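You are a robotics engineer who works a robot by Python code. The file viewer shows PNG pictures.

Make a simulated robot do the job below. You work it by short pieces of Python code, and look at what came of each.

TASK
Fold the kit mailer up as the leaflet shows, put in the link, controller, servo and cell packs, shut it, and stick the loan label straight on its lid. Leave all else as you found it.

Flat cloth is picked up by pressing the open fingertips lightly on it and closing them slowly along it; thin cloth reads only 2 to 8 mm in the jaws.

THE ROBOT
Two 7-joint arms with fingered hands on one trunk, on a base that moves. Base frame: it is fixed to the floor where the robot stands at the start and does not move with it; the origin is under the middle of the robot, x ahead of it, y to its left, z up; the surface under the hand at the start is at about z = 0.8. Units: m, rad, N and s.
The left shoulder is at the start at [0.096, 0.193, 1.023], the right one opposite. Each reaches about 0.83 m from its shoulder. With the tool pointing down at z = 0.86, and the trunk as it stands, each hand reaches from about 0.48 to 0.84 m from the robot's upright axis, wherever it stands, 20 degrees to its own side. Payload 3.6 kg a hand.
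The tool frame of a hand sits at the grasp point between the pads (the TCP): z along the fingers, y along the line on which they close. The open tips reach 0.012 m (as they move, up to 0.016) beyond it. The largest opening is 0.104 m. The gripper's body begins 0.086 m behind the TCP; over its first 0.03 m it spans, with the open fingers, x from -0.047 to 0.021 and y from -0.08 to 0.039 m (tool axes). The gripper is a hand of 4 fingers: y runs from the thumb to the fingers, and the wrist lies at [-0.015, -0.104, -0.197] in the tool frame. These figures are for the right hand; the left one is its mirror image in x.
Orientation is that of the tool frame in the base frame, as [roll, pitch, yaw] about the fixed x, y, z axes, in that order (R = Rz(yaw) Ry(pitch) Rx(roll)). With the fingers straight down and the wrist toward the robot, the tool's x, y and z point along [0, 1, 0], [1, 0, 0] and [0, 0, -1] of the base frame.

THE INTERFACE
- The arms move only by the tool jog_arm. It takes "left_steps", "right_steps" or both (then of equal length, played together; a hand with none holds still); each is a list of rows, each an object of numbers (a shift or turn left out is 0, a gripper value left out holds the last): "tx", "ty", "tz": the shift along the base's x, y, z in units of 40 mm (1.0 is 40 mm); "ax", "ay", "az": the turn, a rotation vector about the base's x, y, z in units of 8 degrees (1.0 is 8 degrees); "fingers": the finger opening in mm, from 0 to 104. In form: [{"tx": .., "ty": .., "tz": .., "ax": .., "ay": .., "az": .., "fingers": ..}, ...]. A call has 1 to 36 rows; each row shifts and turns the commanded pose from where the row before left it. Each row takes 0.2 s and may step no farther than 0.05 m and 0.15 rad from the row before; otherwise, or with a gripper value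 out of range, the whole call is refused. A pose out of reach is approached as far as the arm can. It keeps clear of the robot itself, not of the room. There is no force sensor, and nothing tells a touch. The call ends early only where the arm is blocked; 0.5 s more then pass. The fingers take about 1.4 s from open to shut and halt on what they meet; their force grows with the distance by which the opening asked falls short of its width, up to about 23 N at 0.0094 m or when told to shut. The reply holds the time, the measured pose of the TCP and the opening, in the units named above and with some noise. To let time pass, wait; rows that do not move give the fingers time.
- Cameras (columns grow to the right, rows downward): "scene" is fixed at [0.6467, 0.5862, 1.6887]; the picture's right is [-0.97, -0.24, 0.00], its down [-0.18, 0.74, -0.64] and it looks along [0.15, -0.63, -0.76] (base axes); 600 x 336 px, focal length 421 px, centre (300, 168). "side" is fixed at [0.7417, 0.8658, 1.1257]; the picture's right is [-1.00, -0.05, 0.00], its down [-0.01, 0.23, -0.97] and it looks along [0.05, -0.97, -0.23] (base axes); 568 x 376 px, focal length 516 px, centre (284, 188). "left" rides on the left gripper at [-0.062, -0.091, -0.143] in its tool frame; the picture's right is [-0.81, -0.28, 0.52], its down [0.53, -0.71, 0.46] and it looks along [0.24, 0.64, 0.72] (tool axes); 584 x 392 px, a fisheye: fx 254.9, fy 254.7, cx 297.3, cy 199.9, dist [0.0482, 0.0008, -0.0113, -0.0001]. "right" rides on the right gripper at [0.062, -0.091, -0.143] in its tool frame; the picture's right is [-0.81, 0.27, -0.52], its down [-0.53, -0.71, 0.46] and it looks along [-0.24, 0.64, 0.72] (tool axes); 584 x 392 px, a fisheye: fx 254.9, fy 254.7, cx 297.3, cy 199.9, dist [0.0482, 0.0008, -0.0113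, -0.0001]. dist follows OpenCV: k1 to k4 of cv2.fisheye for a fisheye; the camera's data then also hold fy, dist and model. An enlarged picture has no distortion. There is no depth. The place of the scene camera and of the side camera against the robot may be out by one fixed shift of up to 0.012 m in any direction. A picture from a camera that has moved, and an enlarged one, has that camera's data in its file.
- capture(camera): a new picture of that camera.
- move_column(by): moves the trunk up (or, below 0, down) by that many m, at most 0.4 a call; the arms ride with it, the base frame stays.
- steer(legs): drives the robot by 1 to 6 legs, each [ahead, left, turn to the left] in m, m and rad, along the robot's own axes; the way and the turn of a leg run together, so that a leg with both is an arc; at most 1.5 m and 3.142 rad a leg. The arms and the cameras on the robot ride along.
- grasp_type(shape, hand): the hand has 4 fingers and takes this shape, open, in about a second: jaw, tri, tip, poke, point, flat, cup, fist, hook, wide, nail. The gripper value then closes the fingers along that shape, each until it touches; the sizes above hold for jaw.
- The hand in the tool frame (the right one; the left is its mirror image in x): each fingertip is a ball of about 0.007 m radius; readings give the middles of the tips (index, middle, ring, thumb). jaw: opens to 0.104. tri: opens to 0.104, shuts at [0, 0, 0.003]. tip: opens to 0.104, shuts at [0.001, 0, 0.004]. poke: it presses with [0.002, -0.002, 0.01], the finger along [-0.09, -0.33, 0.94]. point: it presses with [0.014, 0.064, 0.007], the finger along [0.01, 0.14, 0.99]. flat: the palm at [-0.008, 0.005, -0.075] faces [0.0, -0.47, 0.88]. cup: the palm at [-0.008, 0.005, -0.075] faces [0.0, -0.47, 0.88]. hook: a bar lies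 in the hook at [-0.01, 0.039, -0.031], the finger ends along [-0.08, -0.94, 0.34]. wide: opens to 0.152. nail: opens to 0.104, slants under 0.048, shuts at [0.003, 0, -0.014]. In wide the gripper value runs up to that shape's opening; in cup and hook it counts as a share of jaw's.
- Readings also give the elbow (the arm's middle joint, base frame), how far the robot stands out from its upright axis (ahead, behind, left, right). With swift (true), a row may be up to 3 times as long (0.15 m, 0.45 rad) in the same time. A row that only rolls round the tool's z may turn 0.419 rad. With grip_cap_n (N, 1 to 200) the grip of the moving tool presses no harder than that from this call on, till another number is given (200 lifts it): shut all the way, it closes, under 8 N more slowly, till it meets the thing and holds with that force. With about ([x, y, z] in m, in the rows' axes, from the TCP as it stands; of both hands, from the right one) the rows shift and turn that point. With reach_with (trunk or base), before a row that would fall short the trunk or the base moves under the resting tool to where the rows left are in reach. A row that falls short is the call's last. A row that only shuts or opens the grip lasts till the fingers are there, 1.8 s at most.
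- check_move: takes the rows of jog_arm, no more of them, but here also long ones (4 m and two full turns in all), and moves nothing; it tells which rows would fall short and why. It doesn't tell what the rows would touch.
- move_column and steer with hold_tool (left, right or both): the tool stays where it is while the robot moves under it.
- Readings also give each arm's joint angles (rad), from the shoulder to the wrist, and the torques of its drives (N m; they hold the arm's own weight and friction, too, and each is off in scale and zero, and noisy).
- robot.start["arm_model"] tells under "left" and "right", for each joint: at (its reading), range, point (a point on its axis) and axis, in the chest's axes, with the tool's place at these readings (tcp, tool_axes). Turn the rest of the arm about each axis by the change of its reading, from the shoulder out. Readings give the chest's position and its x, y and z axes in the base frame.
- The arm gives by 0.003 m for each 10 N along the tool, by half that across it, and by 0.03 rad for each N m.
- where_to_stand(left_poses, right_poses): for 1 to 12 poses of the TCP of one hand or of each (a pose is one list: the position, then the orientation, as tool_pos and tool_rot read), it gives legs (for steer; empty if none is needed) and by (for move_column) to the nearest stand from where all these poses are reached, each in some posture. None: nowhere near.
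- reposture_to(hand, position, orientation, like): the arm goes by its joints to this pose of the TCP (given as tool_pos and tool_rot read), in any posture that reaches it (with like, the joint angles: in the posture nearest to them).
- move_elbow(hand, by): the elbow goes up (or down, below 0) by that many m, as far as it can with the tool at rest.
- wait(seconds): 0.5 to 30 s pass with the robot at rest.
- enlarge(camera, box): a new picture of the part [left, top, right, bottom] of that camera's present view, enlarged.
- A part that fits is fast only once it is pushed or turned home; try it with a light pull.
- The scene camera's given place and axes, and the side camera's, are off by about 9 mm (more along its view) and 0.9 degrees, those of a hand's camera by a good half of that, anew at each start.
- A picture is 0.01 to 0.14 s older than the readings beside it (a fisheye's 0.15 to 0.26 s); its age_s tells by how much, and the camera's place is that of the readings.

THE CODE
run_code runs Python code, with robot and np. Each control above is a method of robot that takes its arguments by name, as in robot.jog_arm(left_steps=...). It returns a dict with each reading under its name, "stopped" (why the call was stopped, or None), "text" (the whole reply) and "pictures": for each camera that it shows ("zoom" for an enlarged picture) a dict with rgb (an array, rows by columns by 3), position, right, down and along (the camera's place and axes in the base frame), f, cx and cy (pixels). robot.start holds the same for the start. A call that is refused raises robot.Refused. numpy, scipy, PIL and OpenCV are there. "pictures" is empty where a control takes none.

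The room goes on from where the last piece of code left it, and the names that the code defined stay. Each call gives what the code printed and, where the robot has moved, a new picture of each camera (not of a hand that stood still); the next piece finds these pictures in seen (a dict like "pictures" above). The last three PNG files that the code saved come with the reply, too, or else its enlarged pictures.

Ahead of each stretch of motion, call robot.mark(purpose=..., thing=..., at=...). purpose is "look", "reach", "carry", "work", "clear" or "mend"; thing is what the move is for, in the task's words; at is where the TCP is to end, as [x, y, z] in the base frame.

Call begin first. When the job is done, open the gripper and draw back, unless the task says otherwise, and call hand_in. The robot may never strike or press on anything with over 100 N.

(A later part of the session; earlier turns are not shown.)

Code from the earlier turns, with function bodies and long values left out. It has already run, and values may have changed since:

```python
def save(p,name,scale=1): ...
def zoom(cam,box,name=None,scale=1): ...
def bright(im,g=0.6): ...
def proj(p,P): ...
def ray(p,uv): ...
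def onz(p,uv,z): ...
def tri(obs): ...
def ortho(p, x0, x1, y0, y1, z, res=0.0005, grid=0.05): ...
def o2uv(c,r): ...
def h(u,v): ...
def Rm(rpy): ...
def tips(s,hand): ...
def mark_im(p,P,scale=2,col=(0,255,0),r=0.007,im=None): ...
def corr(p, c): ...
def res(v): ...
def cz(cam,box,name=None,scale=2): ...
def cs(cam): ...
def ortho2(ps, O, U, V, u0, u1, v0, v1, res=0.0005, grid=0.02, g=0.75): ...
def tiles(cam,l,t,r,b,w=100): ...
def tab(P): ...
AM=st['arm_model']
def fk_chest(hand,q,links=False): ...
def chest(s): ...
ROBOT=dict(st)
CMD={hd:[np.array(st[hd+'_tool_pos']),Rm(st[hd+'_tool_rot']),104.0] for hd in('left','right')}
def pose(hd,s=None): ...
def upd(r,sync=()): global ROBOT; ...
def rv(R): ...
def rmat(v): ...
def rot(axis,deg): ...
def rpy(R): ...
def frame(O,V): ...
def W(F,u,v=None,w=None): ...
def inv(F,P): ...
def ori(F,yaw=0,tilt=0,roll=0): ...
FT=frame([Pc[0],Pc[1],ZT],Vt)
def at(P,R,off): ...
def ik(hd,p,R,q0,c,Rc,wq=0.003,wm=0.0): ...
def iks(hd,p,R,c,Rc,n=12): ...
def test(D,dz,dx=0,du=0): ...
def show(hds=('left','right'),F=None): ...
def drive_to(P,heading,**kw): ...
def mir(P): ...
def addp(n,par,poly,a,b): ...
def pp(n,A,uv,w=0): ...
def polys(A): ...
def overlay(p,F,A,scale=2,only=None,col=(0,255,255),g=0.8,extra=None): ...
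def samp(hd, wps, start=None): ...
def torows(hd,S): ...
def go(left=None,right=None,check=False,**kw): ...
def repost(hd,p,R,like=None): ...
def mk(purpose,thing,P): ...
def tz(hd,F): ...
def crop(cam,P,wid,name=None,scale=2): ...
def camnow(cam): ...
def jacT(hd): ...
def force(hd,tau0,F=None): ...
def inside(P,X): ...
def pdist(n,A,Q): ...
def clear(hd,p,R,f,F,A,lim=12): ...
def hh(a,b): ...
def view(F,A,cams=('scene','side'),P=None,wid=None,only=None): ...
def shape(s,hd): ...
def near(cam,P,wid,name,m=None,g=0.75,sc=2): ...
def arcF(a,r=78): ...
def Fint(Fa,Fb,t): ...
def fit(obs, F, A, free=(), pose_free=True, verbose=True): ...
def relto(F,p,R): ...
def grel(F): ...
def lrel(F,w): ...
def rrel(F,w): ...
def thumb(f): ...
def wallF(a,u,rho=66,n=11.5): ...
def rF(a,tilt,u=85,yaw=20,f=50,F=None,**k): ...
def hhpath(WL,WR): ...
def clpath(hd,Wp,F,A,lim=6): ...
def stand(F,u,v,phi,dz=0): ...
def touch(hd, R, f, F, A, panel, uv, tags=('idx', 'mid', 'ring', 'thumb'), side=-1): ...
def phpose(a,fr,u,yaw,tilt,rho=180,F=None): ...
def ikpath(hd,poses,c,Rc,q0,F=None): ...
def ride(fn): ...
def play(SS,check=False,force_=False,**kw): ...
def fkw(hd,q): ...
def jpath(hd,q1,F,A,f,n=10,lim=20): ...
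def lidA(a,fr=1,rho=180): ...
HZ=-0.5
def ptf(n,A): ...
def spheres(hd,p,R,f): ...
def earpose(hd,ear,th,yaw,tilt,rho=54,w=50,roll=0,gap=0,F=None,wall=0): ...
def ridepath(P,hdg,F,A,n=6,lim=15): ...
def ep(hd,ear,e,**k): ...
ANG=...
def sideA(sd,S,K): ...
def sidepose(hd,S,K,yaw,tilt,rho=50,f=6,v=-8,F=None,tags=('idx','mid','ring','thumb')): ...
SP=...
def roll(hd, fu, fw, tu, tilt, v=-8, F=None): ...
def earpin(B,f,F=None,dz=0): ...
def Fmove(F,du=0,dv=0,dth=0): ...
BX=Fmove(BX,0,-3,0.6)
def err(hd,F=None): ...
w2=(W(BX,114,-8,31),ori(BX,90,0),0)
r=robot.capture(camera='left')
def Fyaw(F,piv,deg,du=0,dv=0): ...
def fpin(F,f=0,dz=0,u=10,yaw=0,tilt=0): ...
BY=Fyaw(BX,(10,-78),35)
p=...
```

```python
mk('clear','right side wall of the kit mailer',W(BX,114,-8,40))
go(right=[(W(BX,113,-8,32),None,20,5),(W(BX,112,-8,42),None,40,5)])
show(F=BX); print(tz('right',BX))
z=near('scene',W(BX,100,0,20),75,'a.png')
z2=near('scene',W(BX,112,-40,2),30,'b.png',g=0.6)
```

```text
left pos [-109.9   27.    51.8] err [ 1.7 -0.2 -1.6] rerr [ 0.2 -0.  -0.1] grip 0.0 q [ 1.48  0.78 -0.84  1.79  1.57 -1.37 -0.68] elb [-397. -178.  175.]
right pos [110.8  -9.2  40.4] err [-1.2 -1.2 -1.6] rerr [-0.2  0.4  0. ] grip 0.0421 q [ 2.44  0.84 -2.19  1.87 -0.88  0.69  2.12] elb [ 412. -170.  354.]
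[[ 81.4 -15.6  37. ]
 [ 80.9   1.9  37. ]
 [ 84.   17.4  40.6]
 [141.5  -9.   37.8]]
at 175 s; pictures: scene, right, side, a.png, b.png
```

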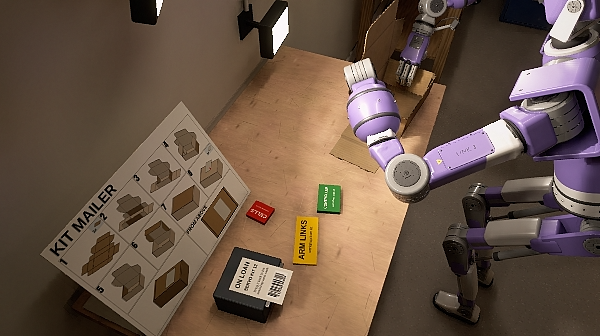

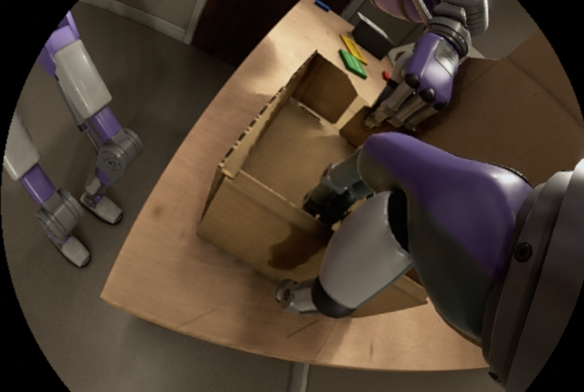

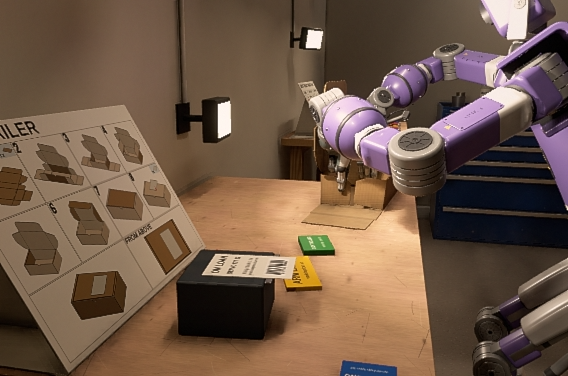

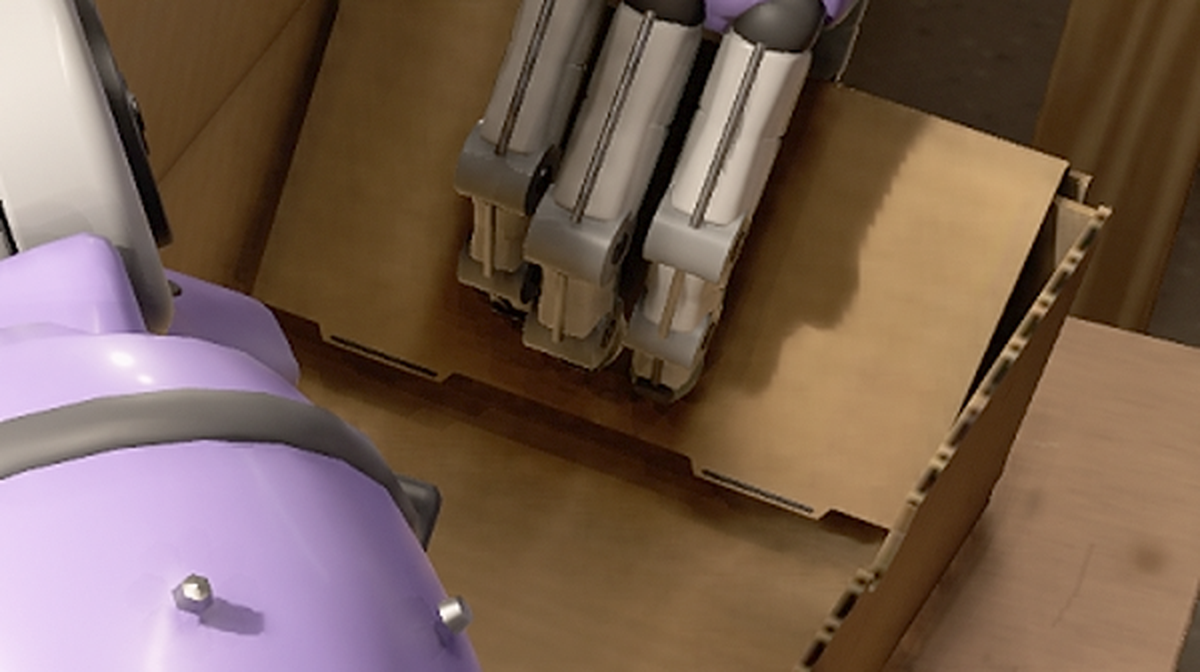

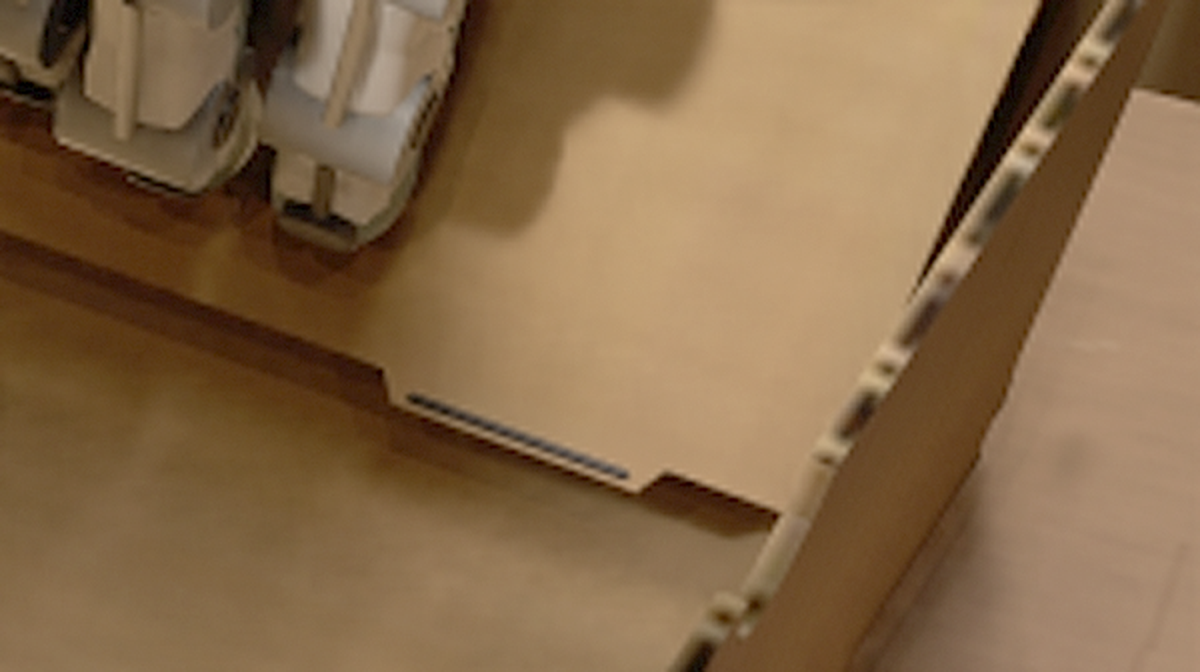

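```python
print(HZ)
z=near('right',W(BX,114,-75,78),60,'a.png',g=0.6)
z2=near('scene',W(BX,114,-70,75),24,'b.png',g=0.6)
z3=near('left',W(BX,110,-50,50),80,'c.png',g=0.6)
```

```text
-0.5
at 175 s; pictures: a.png, b.png, c.png
```

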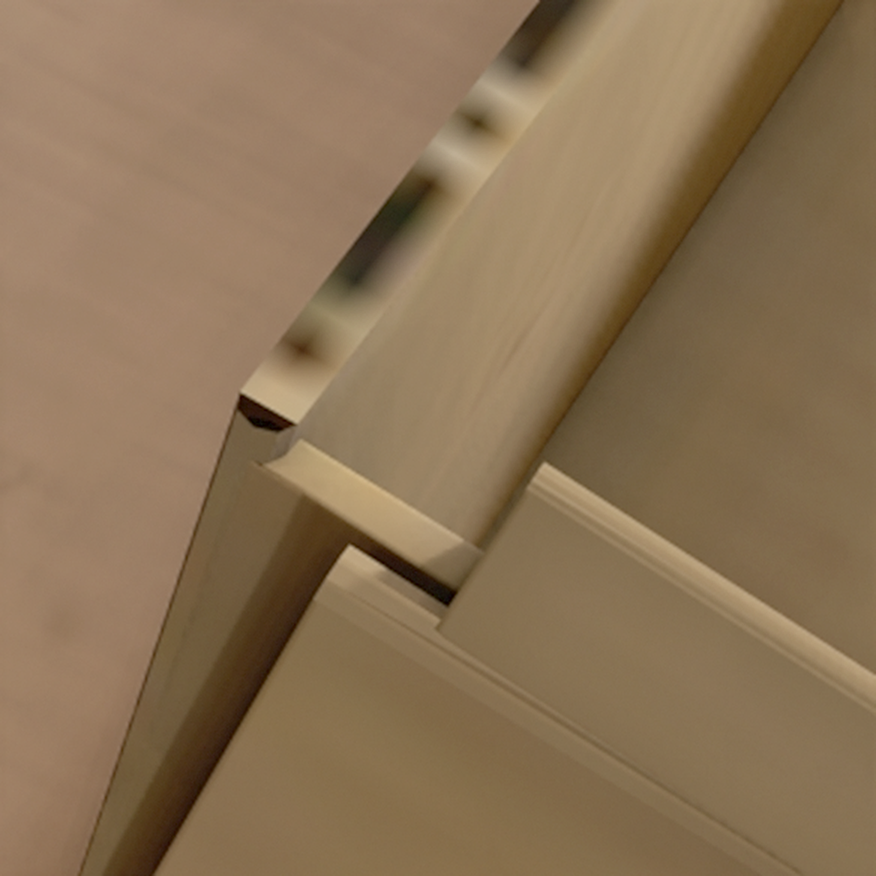

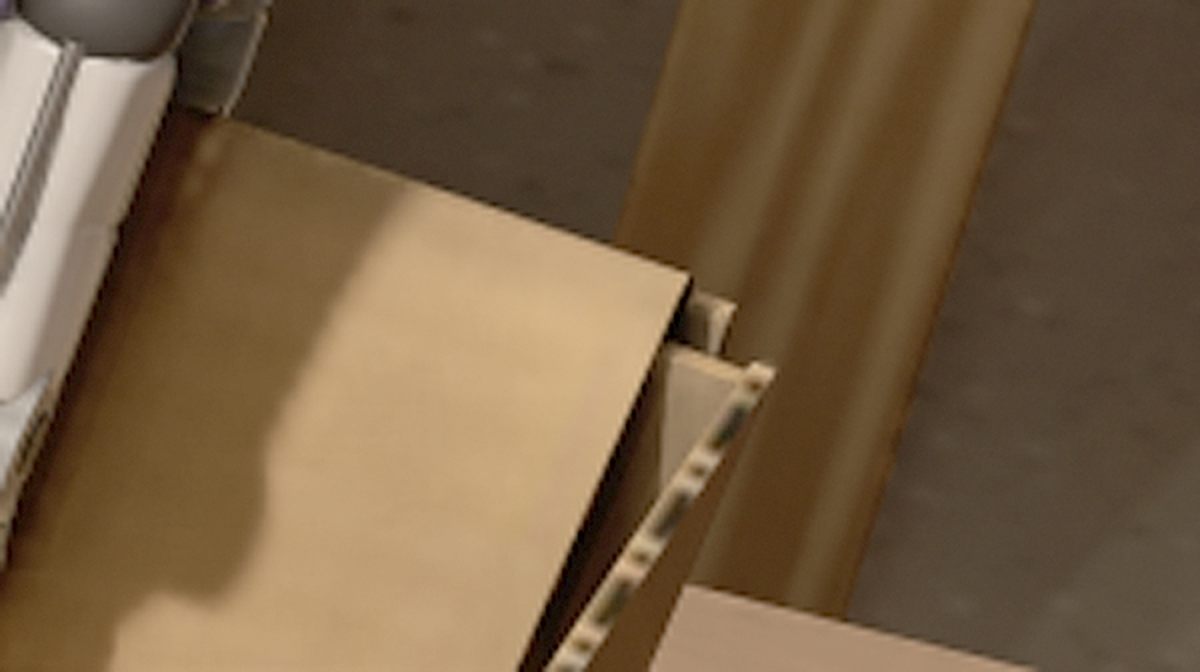

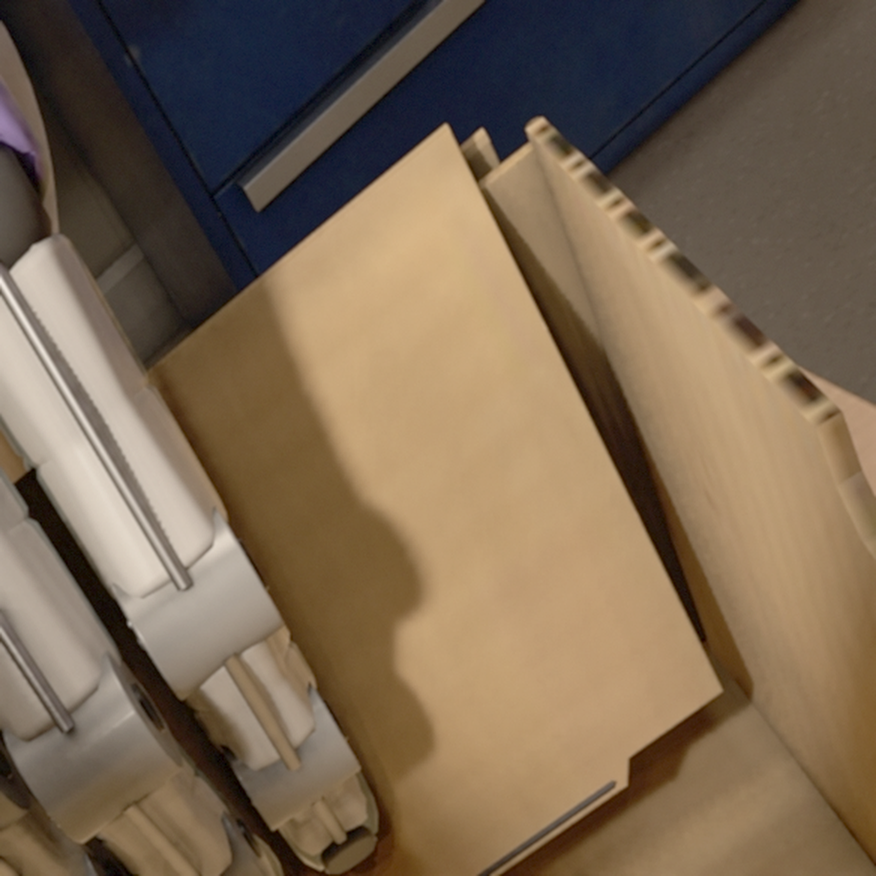

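```python
def h15(u,v): return np.array([(u+.5)/1.5-.5,(v+.5)/1.5-.5])
def T3(*obs):
    o=tri(list(obs)); return o
for nm,a,b,c in [('strip top',(543,463),(690,270),(447,123)),('outer top inner corner',(350,547),(735,302),(483,130)),('front wall top corner',(297,428),(760,368),(533,127))]:
    o=T3((z,h15(*a)),(z2,h(*b)),(z3,h15(*c))); print(nm,o if not isinstance(o,tuple) else (inv(BX,o[0]).round(1),o[1]))
from numpy import array
def ray_plane(p,uv,F,axis,val):
    a=onz(p,uv,0.8); o=inv(F,p['position']); d=inv(F,a)-o; t=(val-o[axis])/d[axis]; return (o+d*t).round(1)
for nm,uv,v in [('strip outer edge low',(440,628),-74),('strip top',(543,463),-74),('strip top edge',(530,487),-74),('outer wall top outer',(315,597),-77),('outer top inner',(350,547),-77)]:
    print(nm,ray_plane(z,h15(*uv),BX,1,v))
```

```text
strip top (array([117.3, -73.4,  83.9]), [0.0009, 0.0005, 0.0009])
outer top inner corner (array([121.6, -77.5,  79. ]), [0.0009, 0.0006, 0.0008])
front wall top corner (array([116.4, -82.3,  76.9]), [0.0015, 0.0007, 0.0009])
strip outer edge low [ 28.2 -74.  -43.6]
strip top [ 34.7 -74.  -11.5]
strip top edge [ 26.7 -74.  -24.1]
outer wall top outer [119.3 -77.   72.4]
outer top inner [116.6 -77.   72.7]
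at 175 s; pictures: none, as the robot has not moved
```

```python
za=near('left',W(BX,-112,-40,0),40,'a.png',g=0.9)
zb=near('left',W(BX,85,-40,8),36,'b.png',g=0.6)
zc=near('side',W(BX,-112,-40,0),24,'c.png',g=0.7)
```

```text
at 175 s; pictures: a.png, b.png, c.png
```

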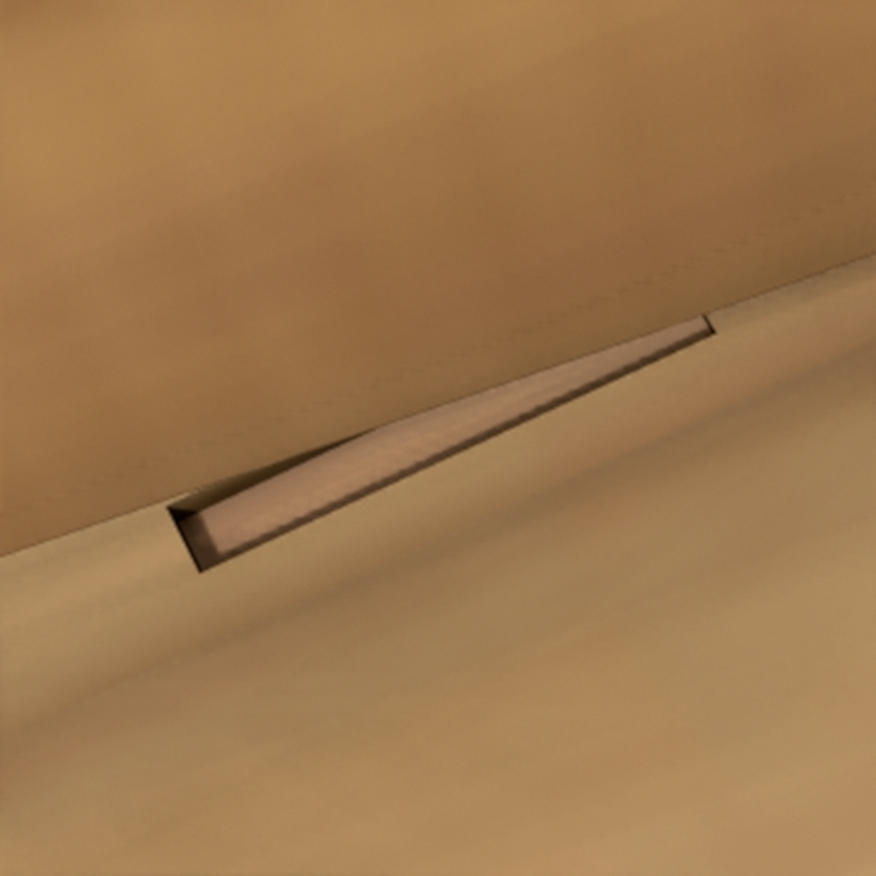

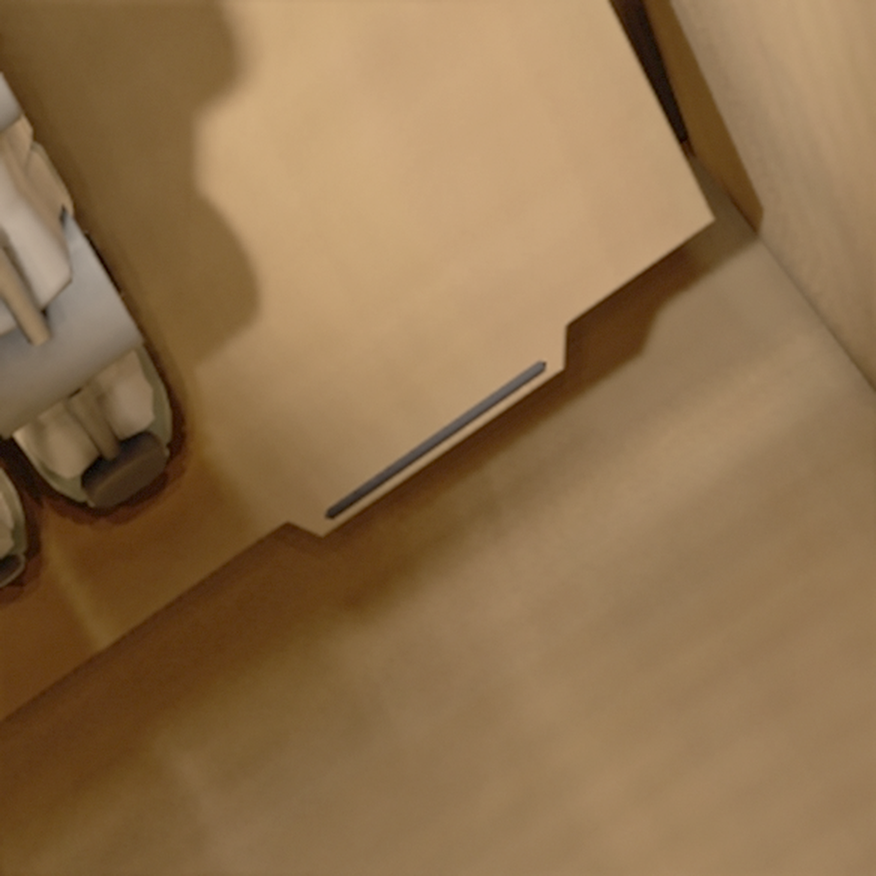

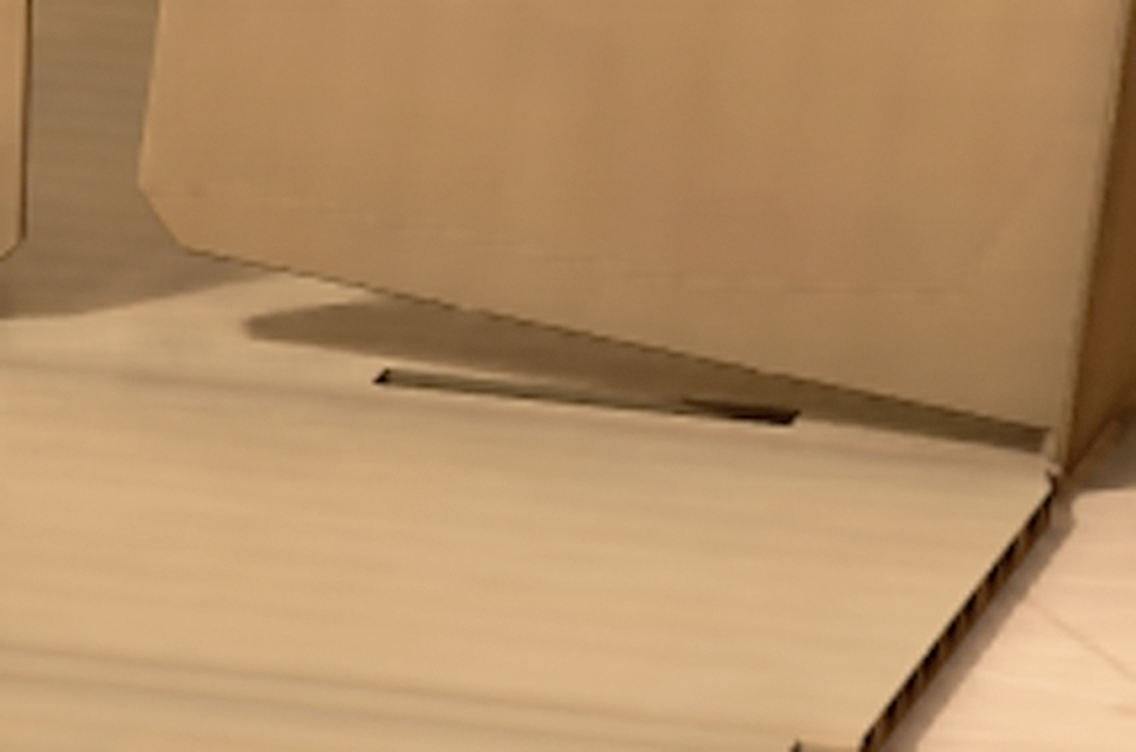

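```python
R90=ori(BX,90,0)
mk('mend','right side wall of the kit mailer',W(BX,114.5,-8,26))
tauR=np.array(ROBOT['right_joint torques'])
go(right=[(W(BX,114,-8,42),R90,20,5),(W(BX,114.5,-8,40),R90,4,1),(W(BX,114.5,-8,38),R90,0,1),(W(BX,114.5,-8,26),R90,0,3)])
show(F=BX); print(tz('right',BX),force('right',tauR,BX))
z=near('scene',W(BX,100,0,30),75,'a.png')
z2=near('scene',W(BX,112,-40,2),30,'b.png',g=0.6)
z3=near('left',W(BX,108,-45,2),36,'c.png',g=0.6)
```

```text
left pos [-110.4   27.1   50.9] err [ 1.3 -0.1 -2.5] rerr [ 0.2 -0.  -0. ] grip 0.0 q [ 1.48  0.78 -0.84  1.79  1.57 -1.37 -0.68] elb [-397. -178.  175.]
right pos [115.2  -8.4  32. ] err [ 0.7 -0.4  6. ] rerr [-0.1  0.5  0. ] grip 0.0158 q [ 2.41  0.85 -2.19  1.86 -0.88  0.68  2.1 ] elb [ 411. -174.  347.]
[[103.9 -14.6  29.4]
 [102.8   2.5  29.7]
 [102.8  18.4  32.7]
 [123.1  -8.8  30.5]] [ -7.9   2.6 -17.3]
at 178 s; pictures: scene, right, side, a.png, b.png, c.png
```

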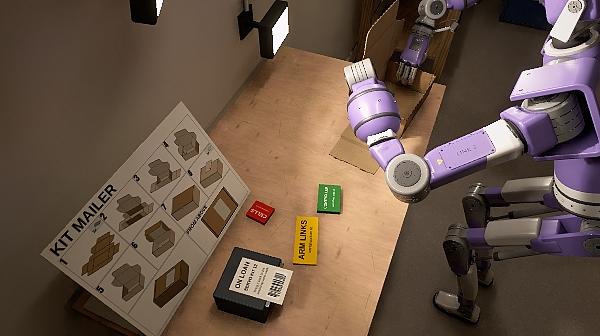

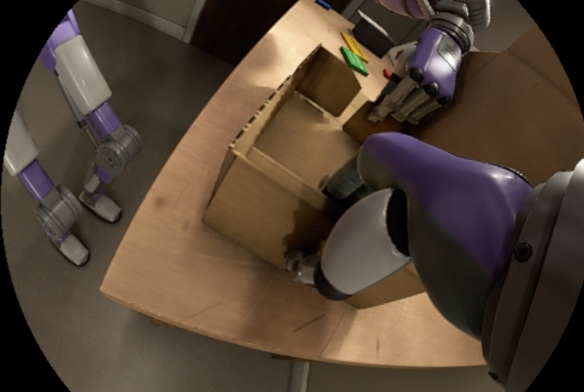

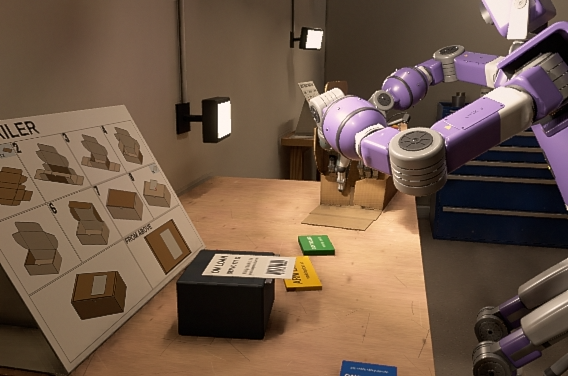

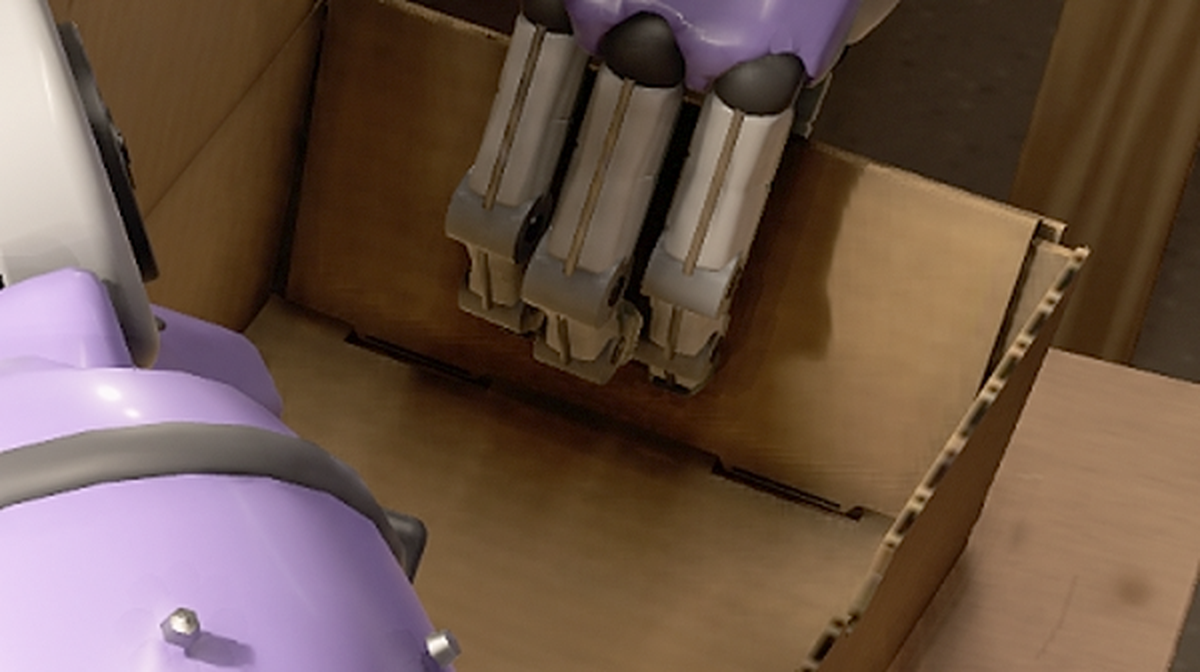

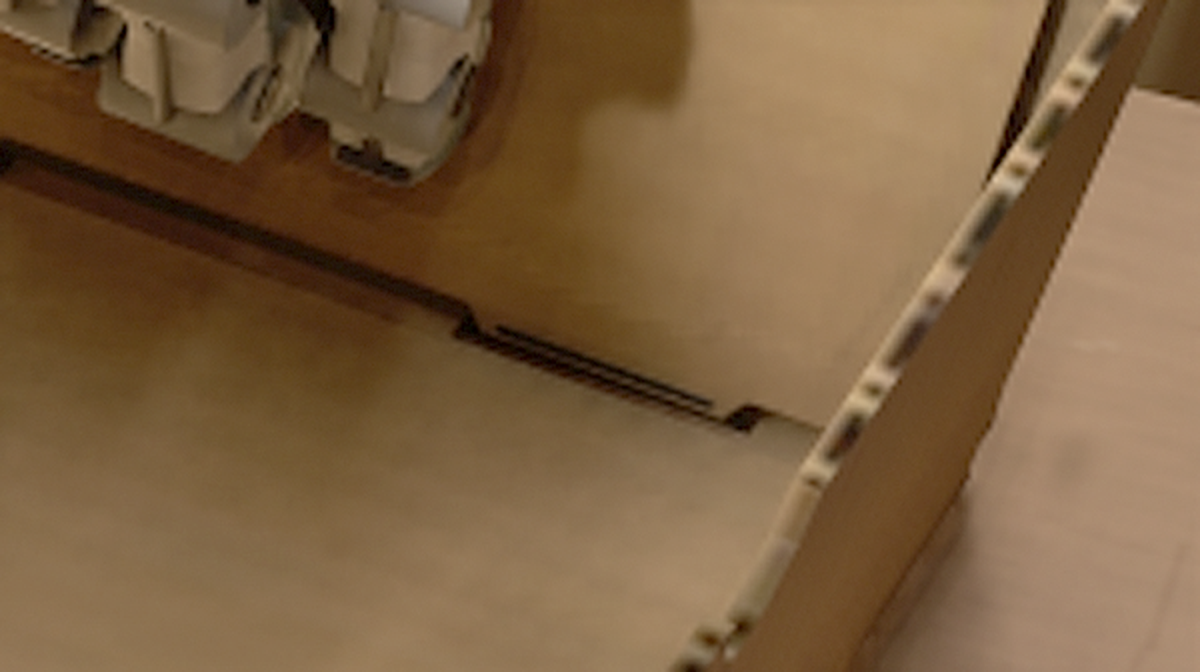

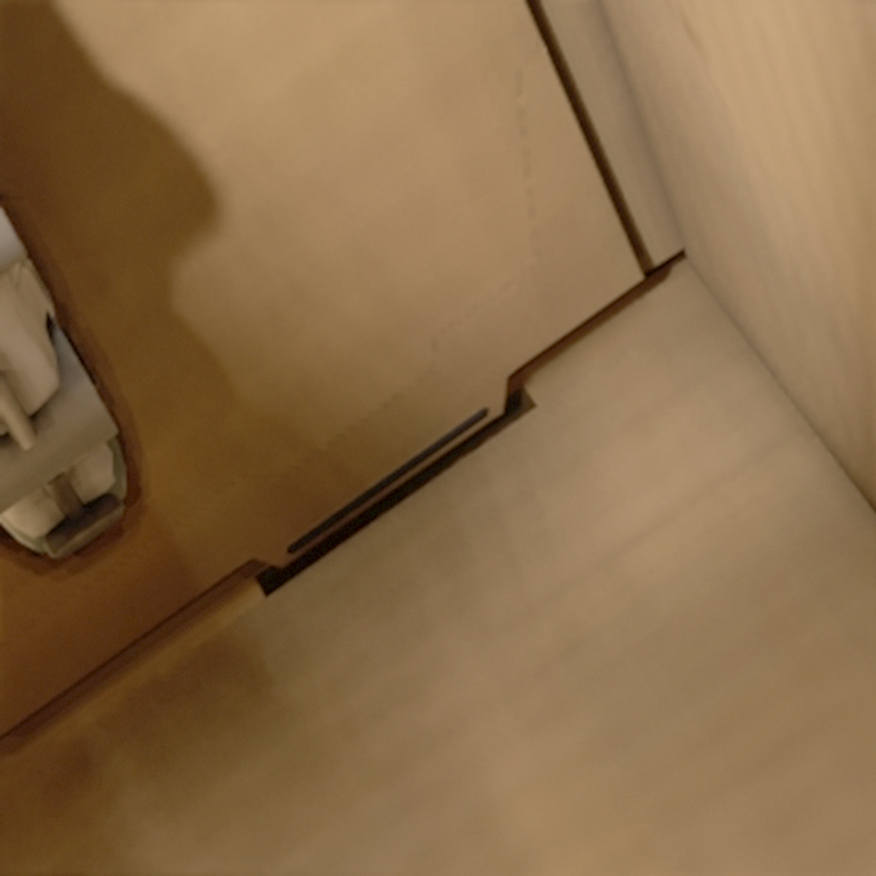

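```python
for nm,a,b in [('slot front near',(535,405),(748,432)),('slot back near',(267,597),(455,335)),('tab front tip',(503,413),(722,420)),('tab back tip',(283,566),(482,333)),('wall bottom f',(508,378),(743,405)),('wall bottom b',(252,559),(470,312))]:
    X,r=tri([(z3,h15(*a)),(z2,h(*b))]); print(nm,inv(BX,X).round(1),r,'left on w=0',inv(BX,onz(z3,h15(*a),BX['O'][2])).round(1),'scene on w=0',inv(BX,onz(z2,h(*b),BX['O'][2])).round(1))
print(inv(BX,z3['position']).round(),inv(BX,z2['position']).round())
zs=near('side',W(BX,112,0,2),20,'a.png',g=0.5)
zr=near('right',W(BX,114,-75,78),60,'b.png',g=0.6)
zl=near('left',W(BX,114,-70,75),36,'c.png',g=0.6); print(inv(BX,zs['position']).round())
```

```text
slot front near [114.9 -55.6  -3.9] [0.0004, 0.0004] left on w=0 [108.  -55.5   0. ] scene on w=0 [110.5 -56.3  -0. ]
slot back near [116.5 -23.4  -5.7] [0.0002, 0.0002] left on w=0 [107.6 -23.8   0. ] scene on w=0 [109.1 -25.2   0. ]
tab front tip [114.1 -52.7  -2.5] [0.0, 0.0] left on w=0 [110.1 -52.5   0. ] scene on w=0 [110.9 -53.4   0. ]
tab back tip [114.  -26.6  -2.3] [0.0002, 0.0002] left on w=0 [110.6 -26.6   0. ] scene on w=0 [110.9 -27.4   0. ]
wall bottom f [112.6 -54.6   1.4] [0.0, 0.0] left on w=0 [114.8 -54.7   0. ] scene on w=0 [114.3 -54.3  -0. ]
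wall bottom b [113.8 -24.6   0.2] [0.0006, 0.0006] left on w=0 [115.  -24.2   0. ] scene on w=0 [113.4 -25.1   0. ]
[-196.  -41.  192.] [-1008.  -282.   892.]
[-1310.  -283.   329.]
at 178 s; pictures: a.png, b.png, c.png
```

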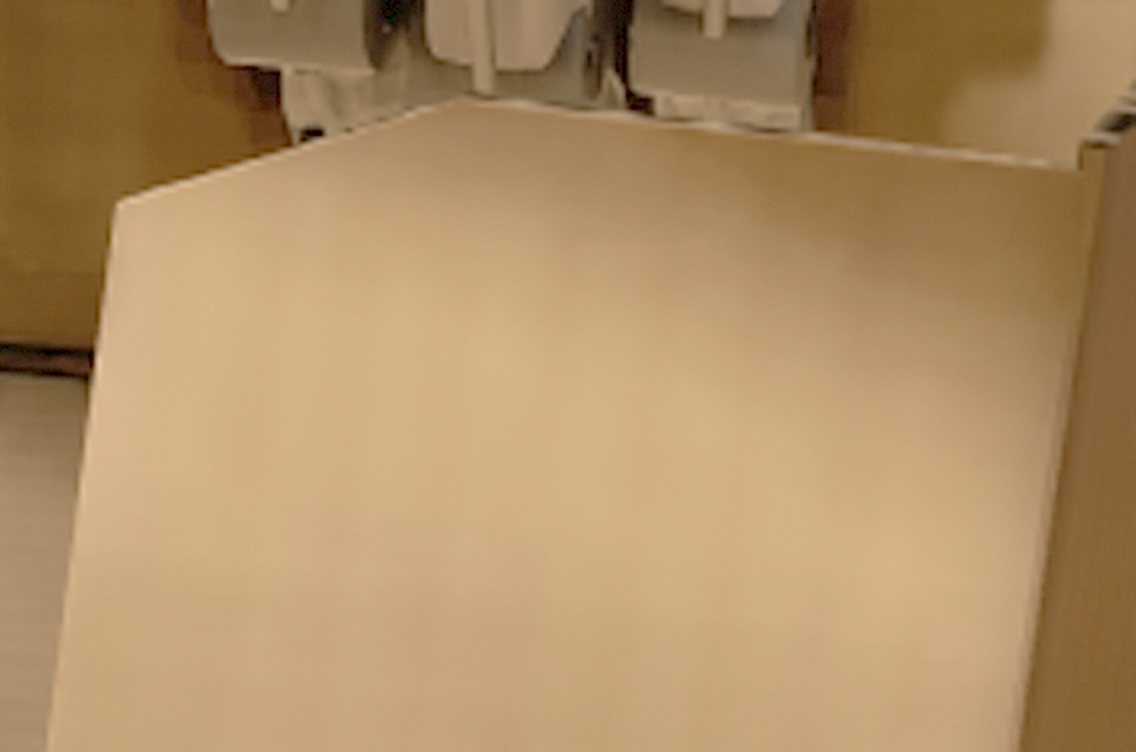

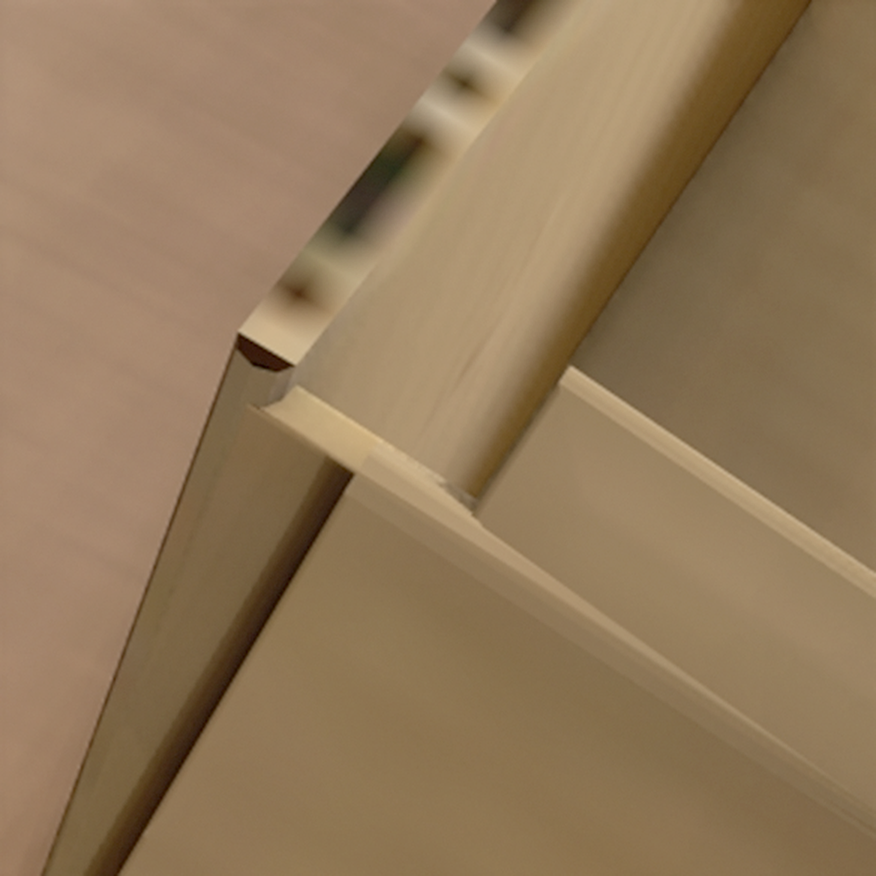

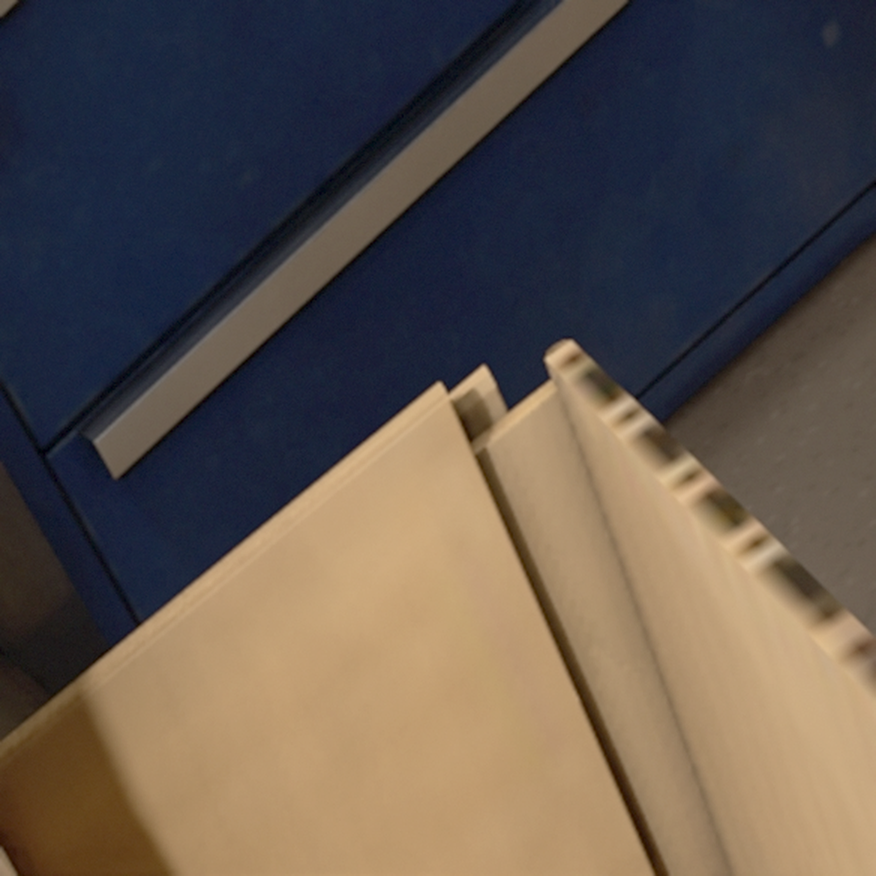

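```python
X,r=tri([(zr,h15(570,366)),(zl,h15(442,382))]); print('strip top',inv(BX,X).round(1),r)
X,r=tri([(zr,h15(375,452)),(zl,h15(485,366))]); print('outer top',inv(BX,X).round(1),r)
c,Rc=chest(ROBOT); qL=np.array(ROBOT['left_joint angles'])
A1=dict(ANG,SR=90,TR=80,IR=100,B=86)
Rp=(W(BX,113.5,-8,27),R90,20)
res=[]
for yaw in(-30,-45,-60,-75,-90,-105):
  for tilt in(0,15):
    for rl in(-25,-12,0,12):
        R=ori(BX,yaw,tilt,rl); p=at(W(BX,111,-63,82),R,[0,0,13])
        d=hh((p,R,0),Rp); q,e,el=ik('left',p,R,qL,c,Rc,0.002,0.003)
        if float(d.split(':')[1])>2: print(yaw,tilt,rl,d,round(e*1000,1),q.round(2),inv(BX,el).round(),(R[:,2]@BX['M']).round(2))
print(np.array(ROBOT['left_fingertips'])*1000)
```

```text
strip top [110.1 -73.3  81.2] [0.0004, 0.0004]
outer top [116.2 -77.5  77.9] [0.0003, 0.0003]
-90 0 12 ring/palm:8 0.0 [ 1.68  0.31 -1.15  2.08  1.08 -1.35 -0.04] [-260. -105.  179.] [-0.    0.21 -0.98]
-90 15 12 ring/palm:7 0.0 [ 1.42  0.41 -0.98  2.17  1.04 -1.17 -0.17] [-294. -150.  122.] [ 0.25  0.21 -0.94]
-105 0 12 ring/palm:11 0.0 [ 1.7   0.32 -1.14  1.99  1.3  -1.3  -0.37] [-264. -103.  186.] [ 0.05  0.2  -0.98]
-105 15 12 ring/palm:8 0.0 [ 1.5   0.42 -1.    2.02  1.38 -1.13 -0.54] [-297. -138.  140.] [ 0.3   0.14 -0.94]
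[[ -0.7   7.1   4.7]
 [  9.4  -1.7 -59.2]
 [ 25.   -5.3 -65. ]
 [ -0.2  -3.9   3.6]]
at 178 s; pictures: none, as the robot has not moved
```

```python
RL=ori(BX,-95,4,13); top=lambda w,u=111.,v=-62: at(W(BX,u,v,w),RL,[0,0,13])
p0,R0L,_=CMD['left']
WL=[(p0+[0,0,0.004],None,24,4),(W(BX,-108,20,108),None,24,30),(W(BX,-20,-50,125),ori(BX,-90,2,8),10,40),(top(108,u=85,v=-68),RL,0,35),(top(92),RL,0,16)]
hhpath(WL,None); clpath('left',WL,BX,dict(A1,B=90),4)
ok=go(left=WL,check=True)
```

```text
rows 12 1 hands min ring/palm:9 at 11
  left 0 palm-lid:-0 palm-dL:0 wrist-dL:-1
  left 1 palm-lid:3 palm-dL:3
12 rows: every row is in reach
at 178 s; pictures: scene, side
```

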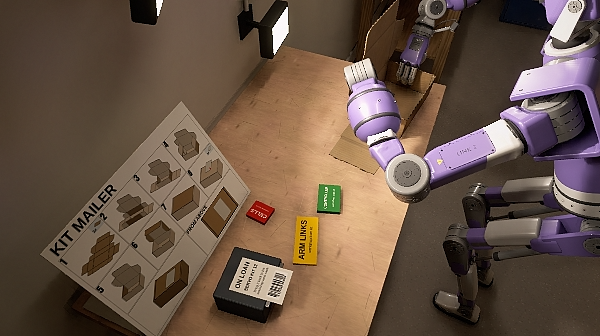

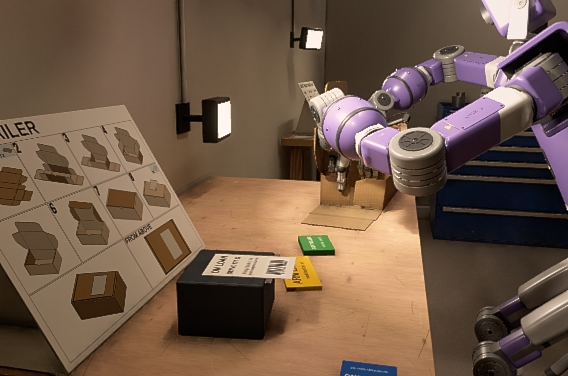

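```python
WL[0]=(None,None,24)
mk('reach','right side wall of the kit mailer',top(92))
go(left=WL)
show(F=BX); print(tz('left',BX))
zr=near('right',W(BX,112,-62,85),110,'a.png',g=0.6,m=[W(BX,110,-62,81)])
z=near('scene',W(BX,100,-20,40),75,'b.png')
zs=near('side',W(BX,112,-50,80),40,'c.png',g=0.6)
```

```text
left pos [112.  -64.8 100.9] err [ 2.1 -0.  -3.7] rerr [-0.1  0.1  0.2] grip 0.0 q [ 1.61  0.33 -1.07  2.08  1.12 -1.32 -0.18] elb [-269. -113.  162.]
right pos [115.1  -7.9  31.6] err [0.6 0.1 5.6] rerr [0.1 0.5 0.1] grip 0.0151 q [ 2.41  0.85 -2.18  1.86 -0.88  0.68  2.1 ] elb [ 412. -170.  348.]
[[115.3 -65.9  98.2]
 [104.9 -68.6 158.2]
 [102.7 -53.9 167.9]
 [108.5 -62.3  99. ]]
at 182 s; pictures: scene, left, side, a.png, b.png, c.png
```

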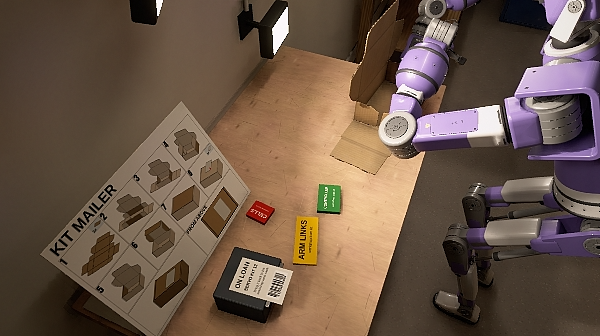

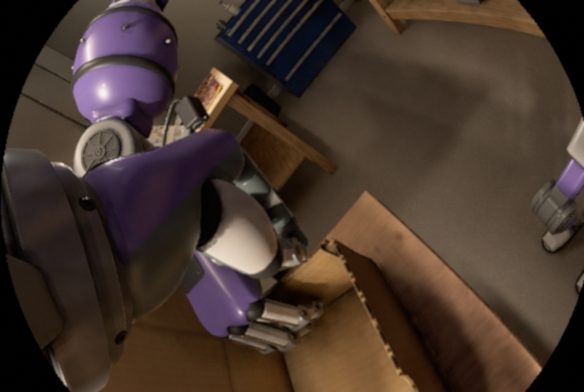

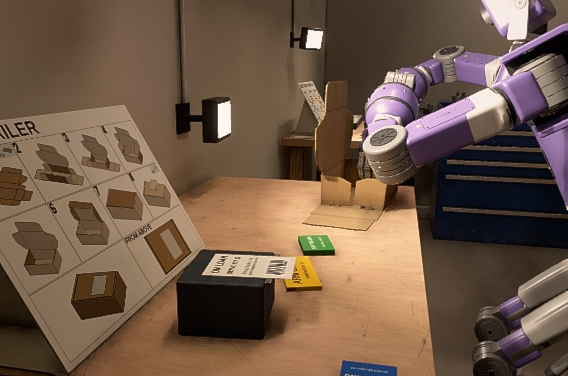

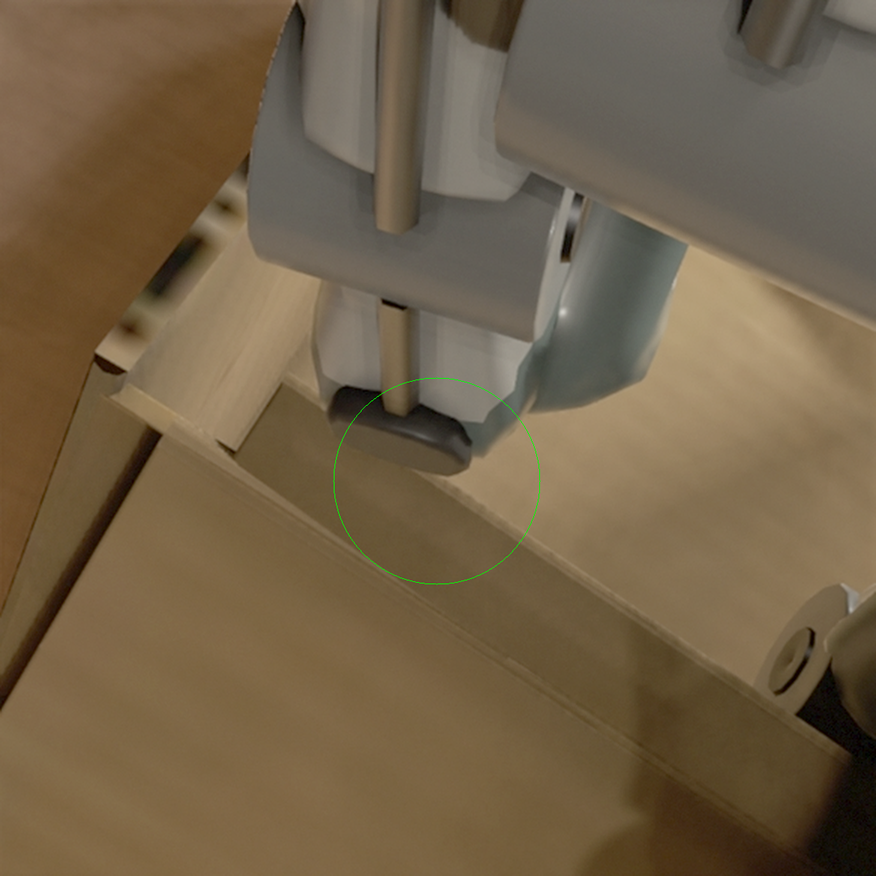

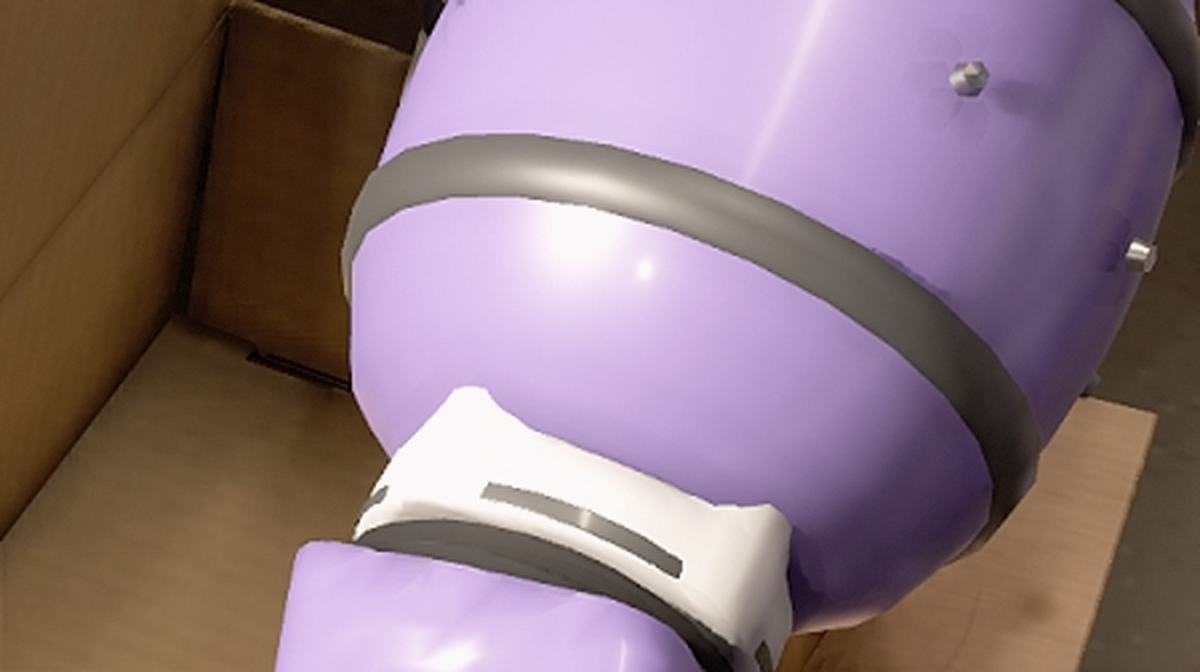

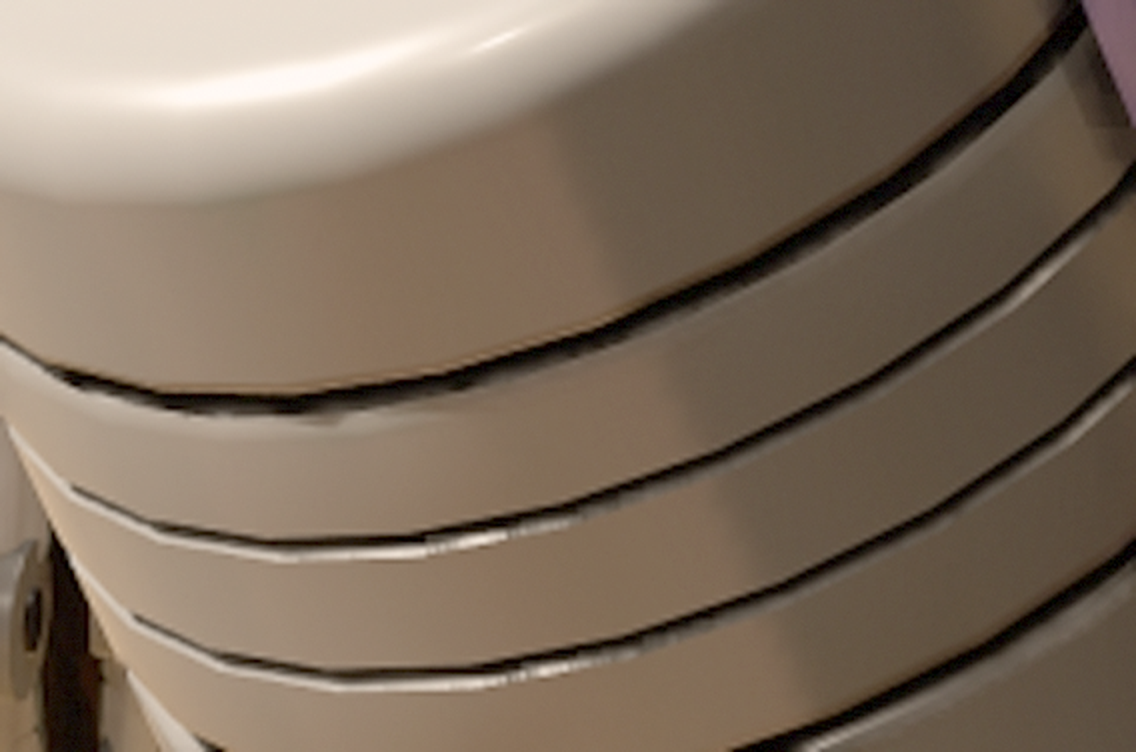

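```python
zl=near('left',W(BX,112,-62,85),70,'a.png',g=0.6)
zl2=near('left',W(BX,110,-40,0),40,'b.png',g=0.55)
z=near('scene',W(BX,112,48,2),18,'c.png',g=0.5)
print(inv(BX,zl['position']).round(),inv(BX,zr['position']).round())
```

```text
[   4. -147.  218.] [203. -72. 168.]
at 182 s; pictures: a.png, b.png, c.png
```

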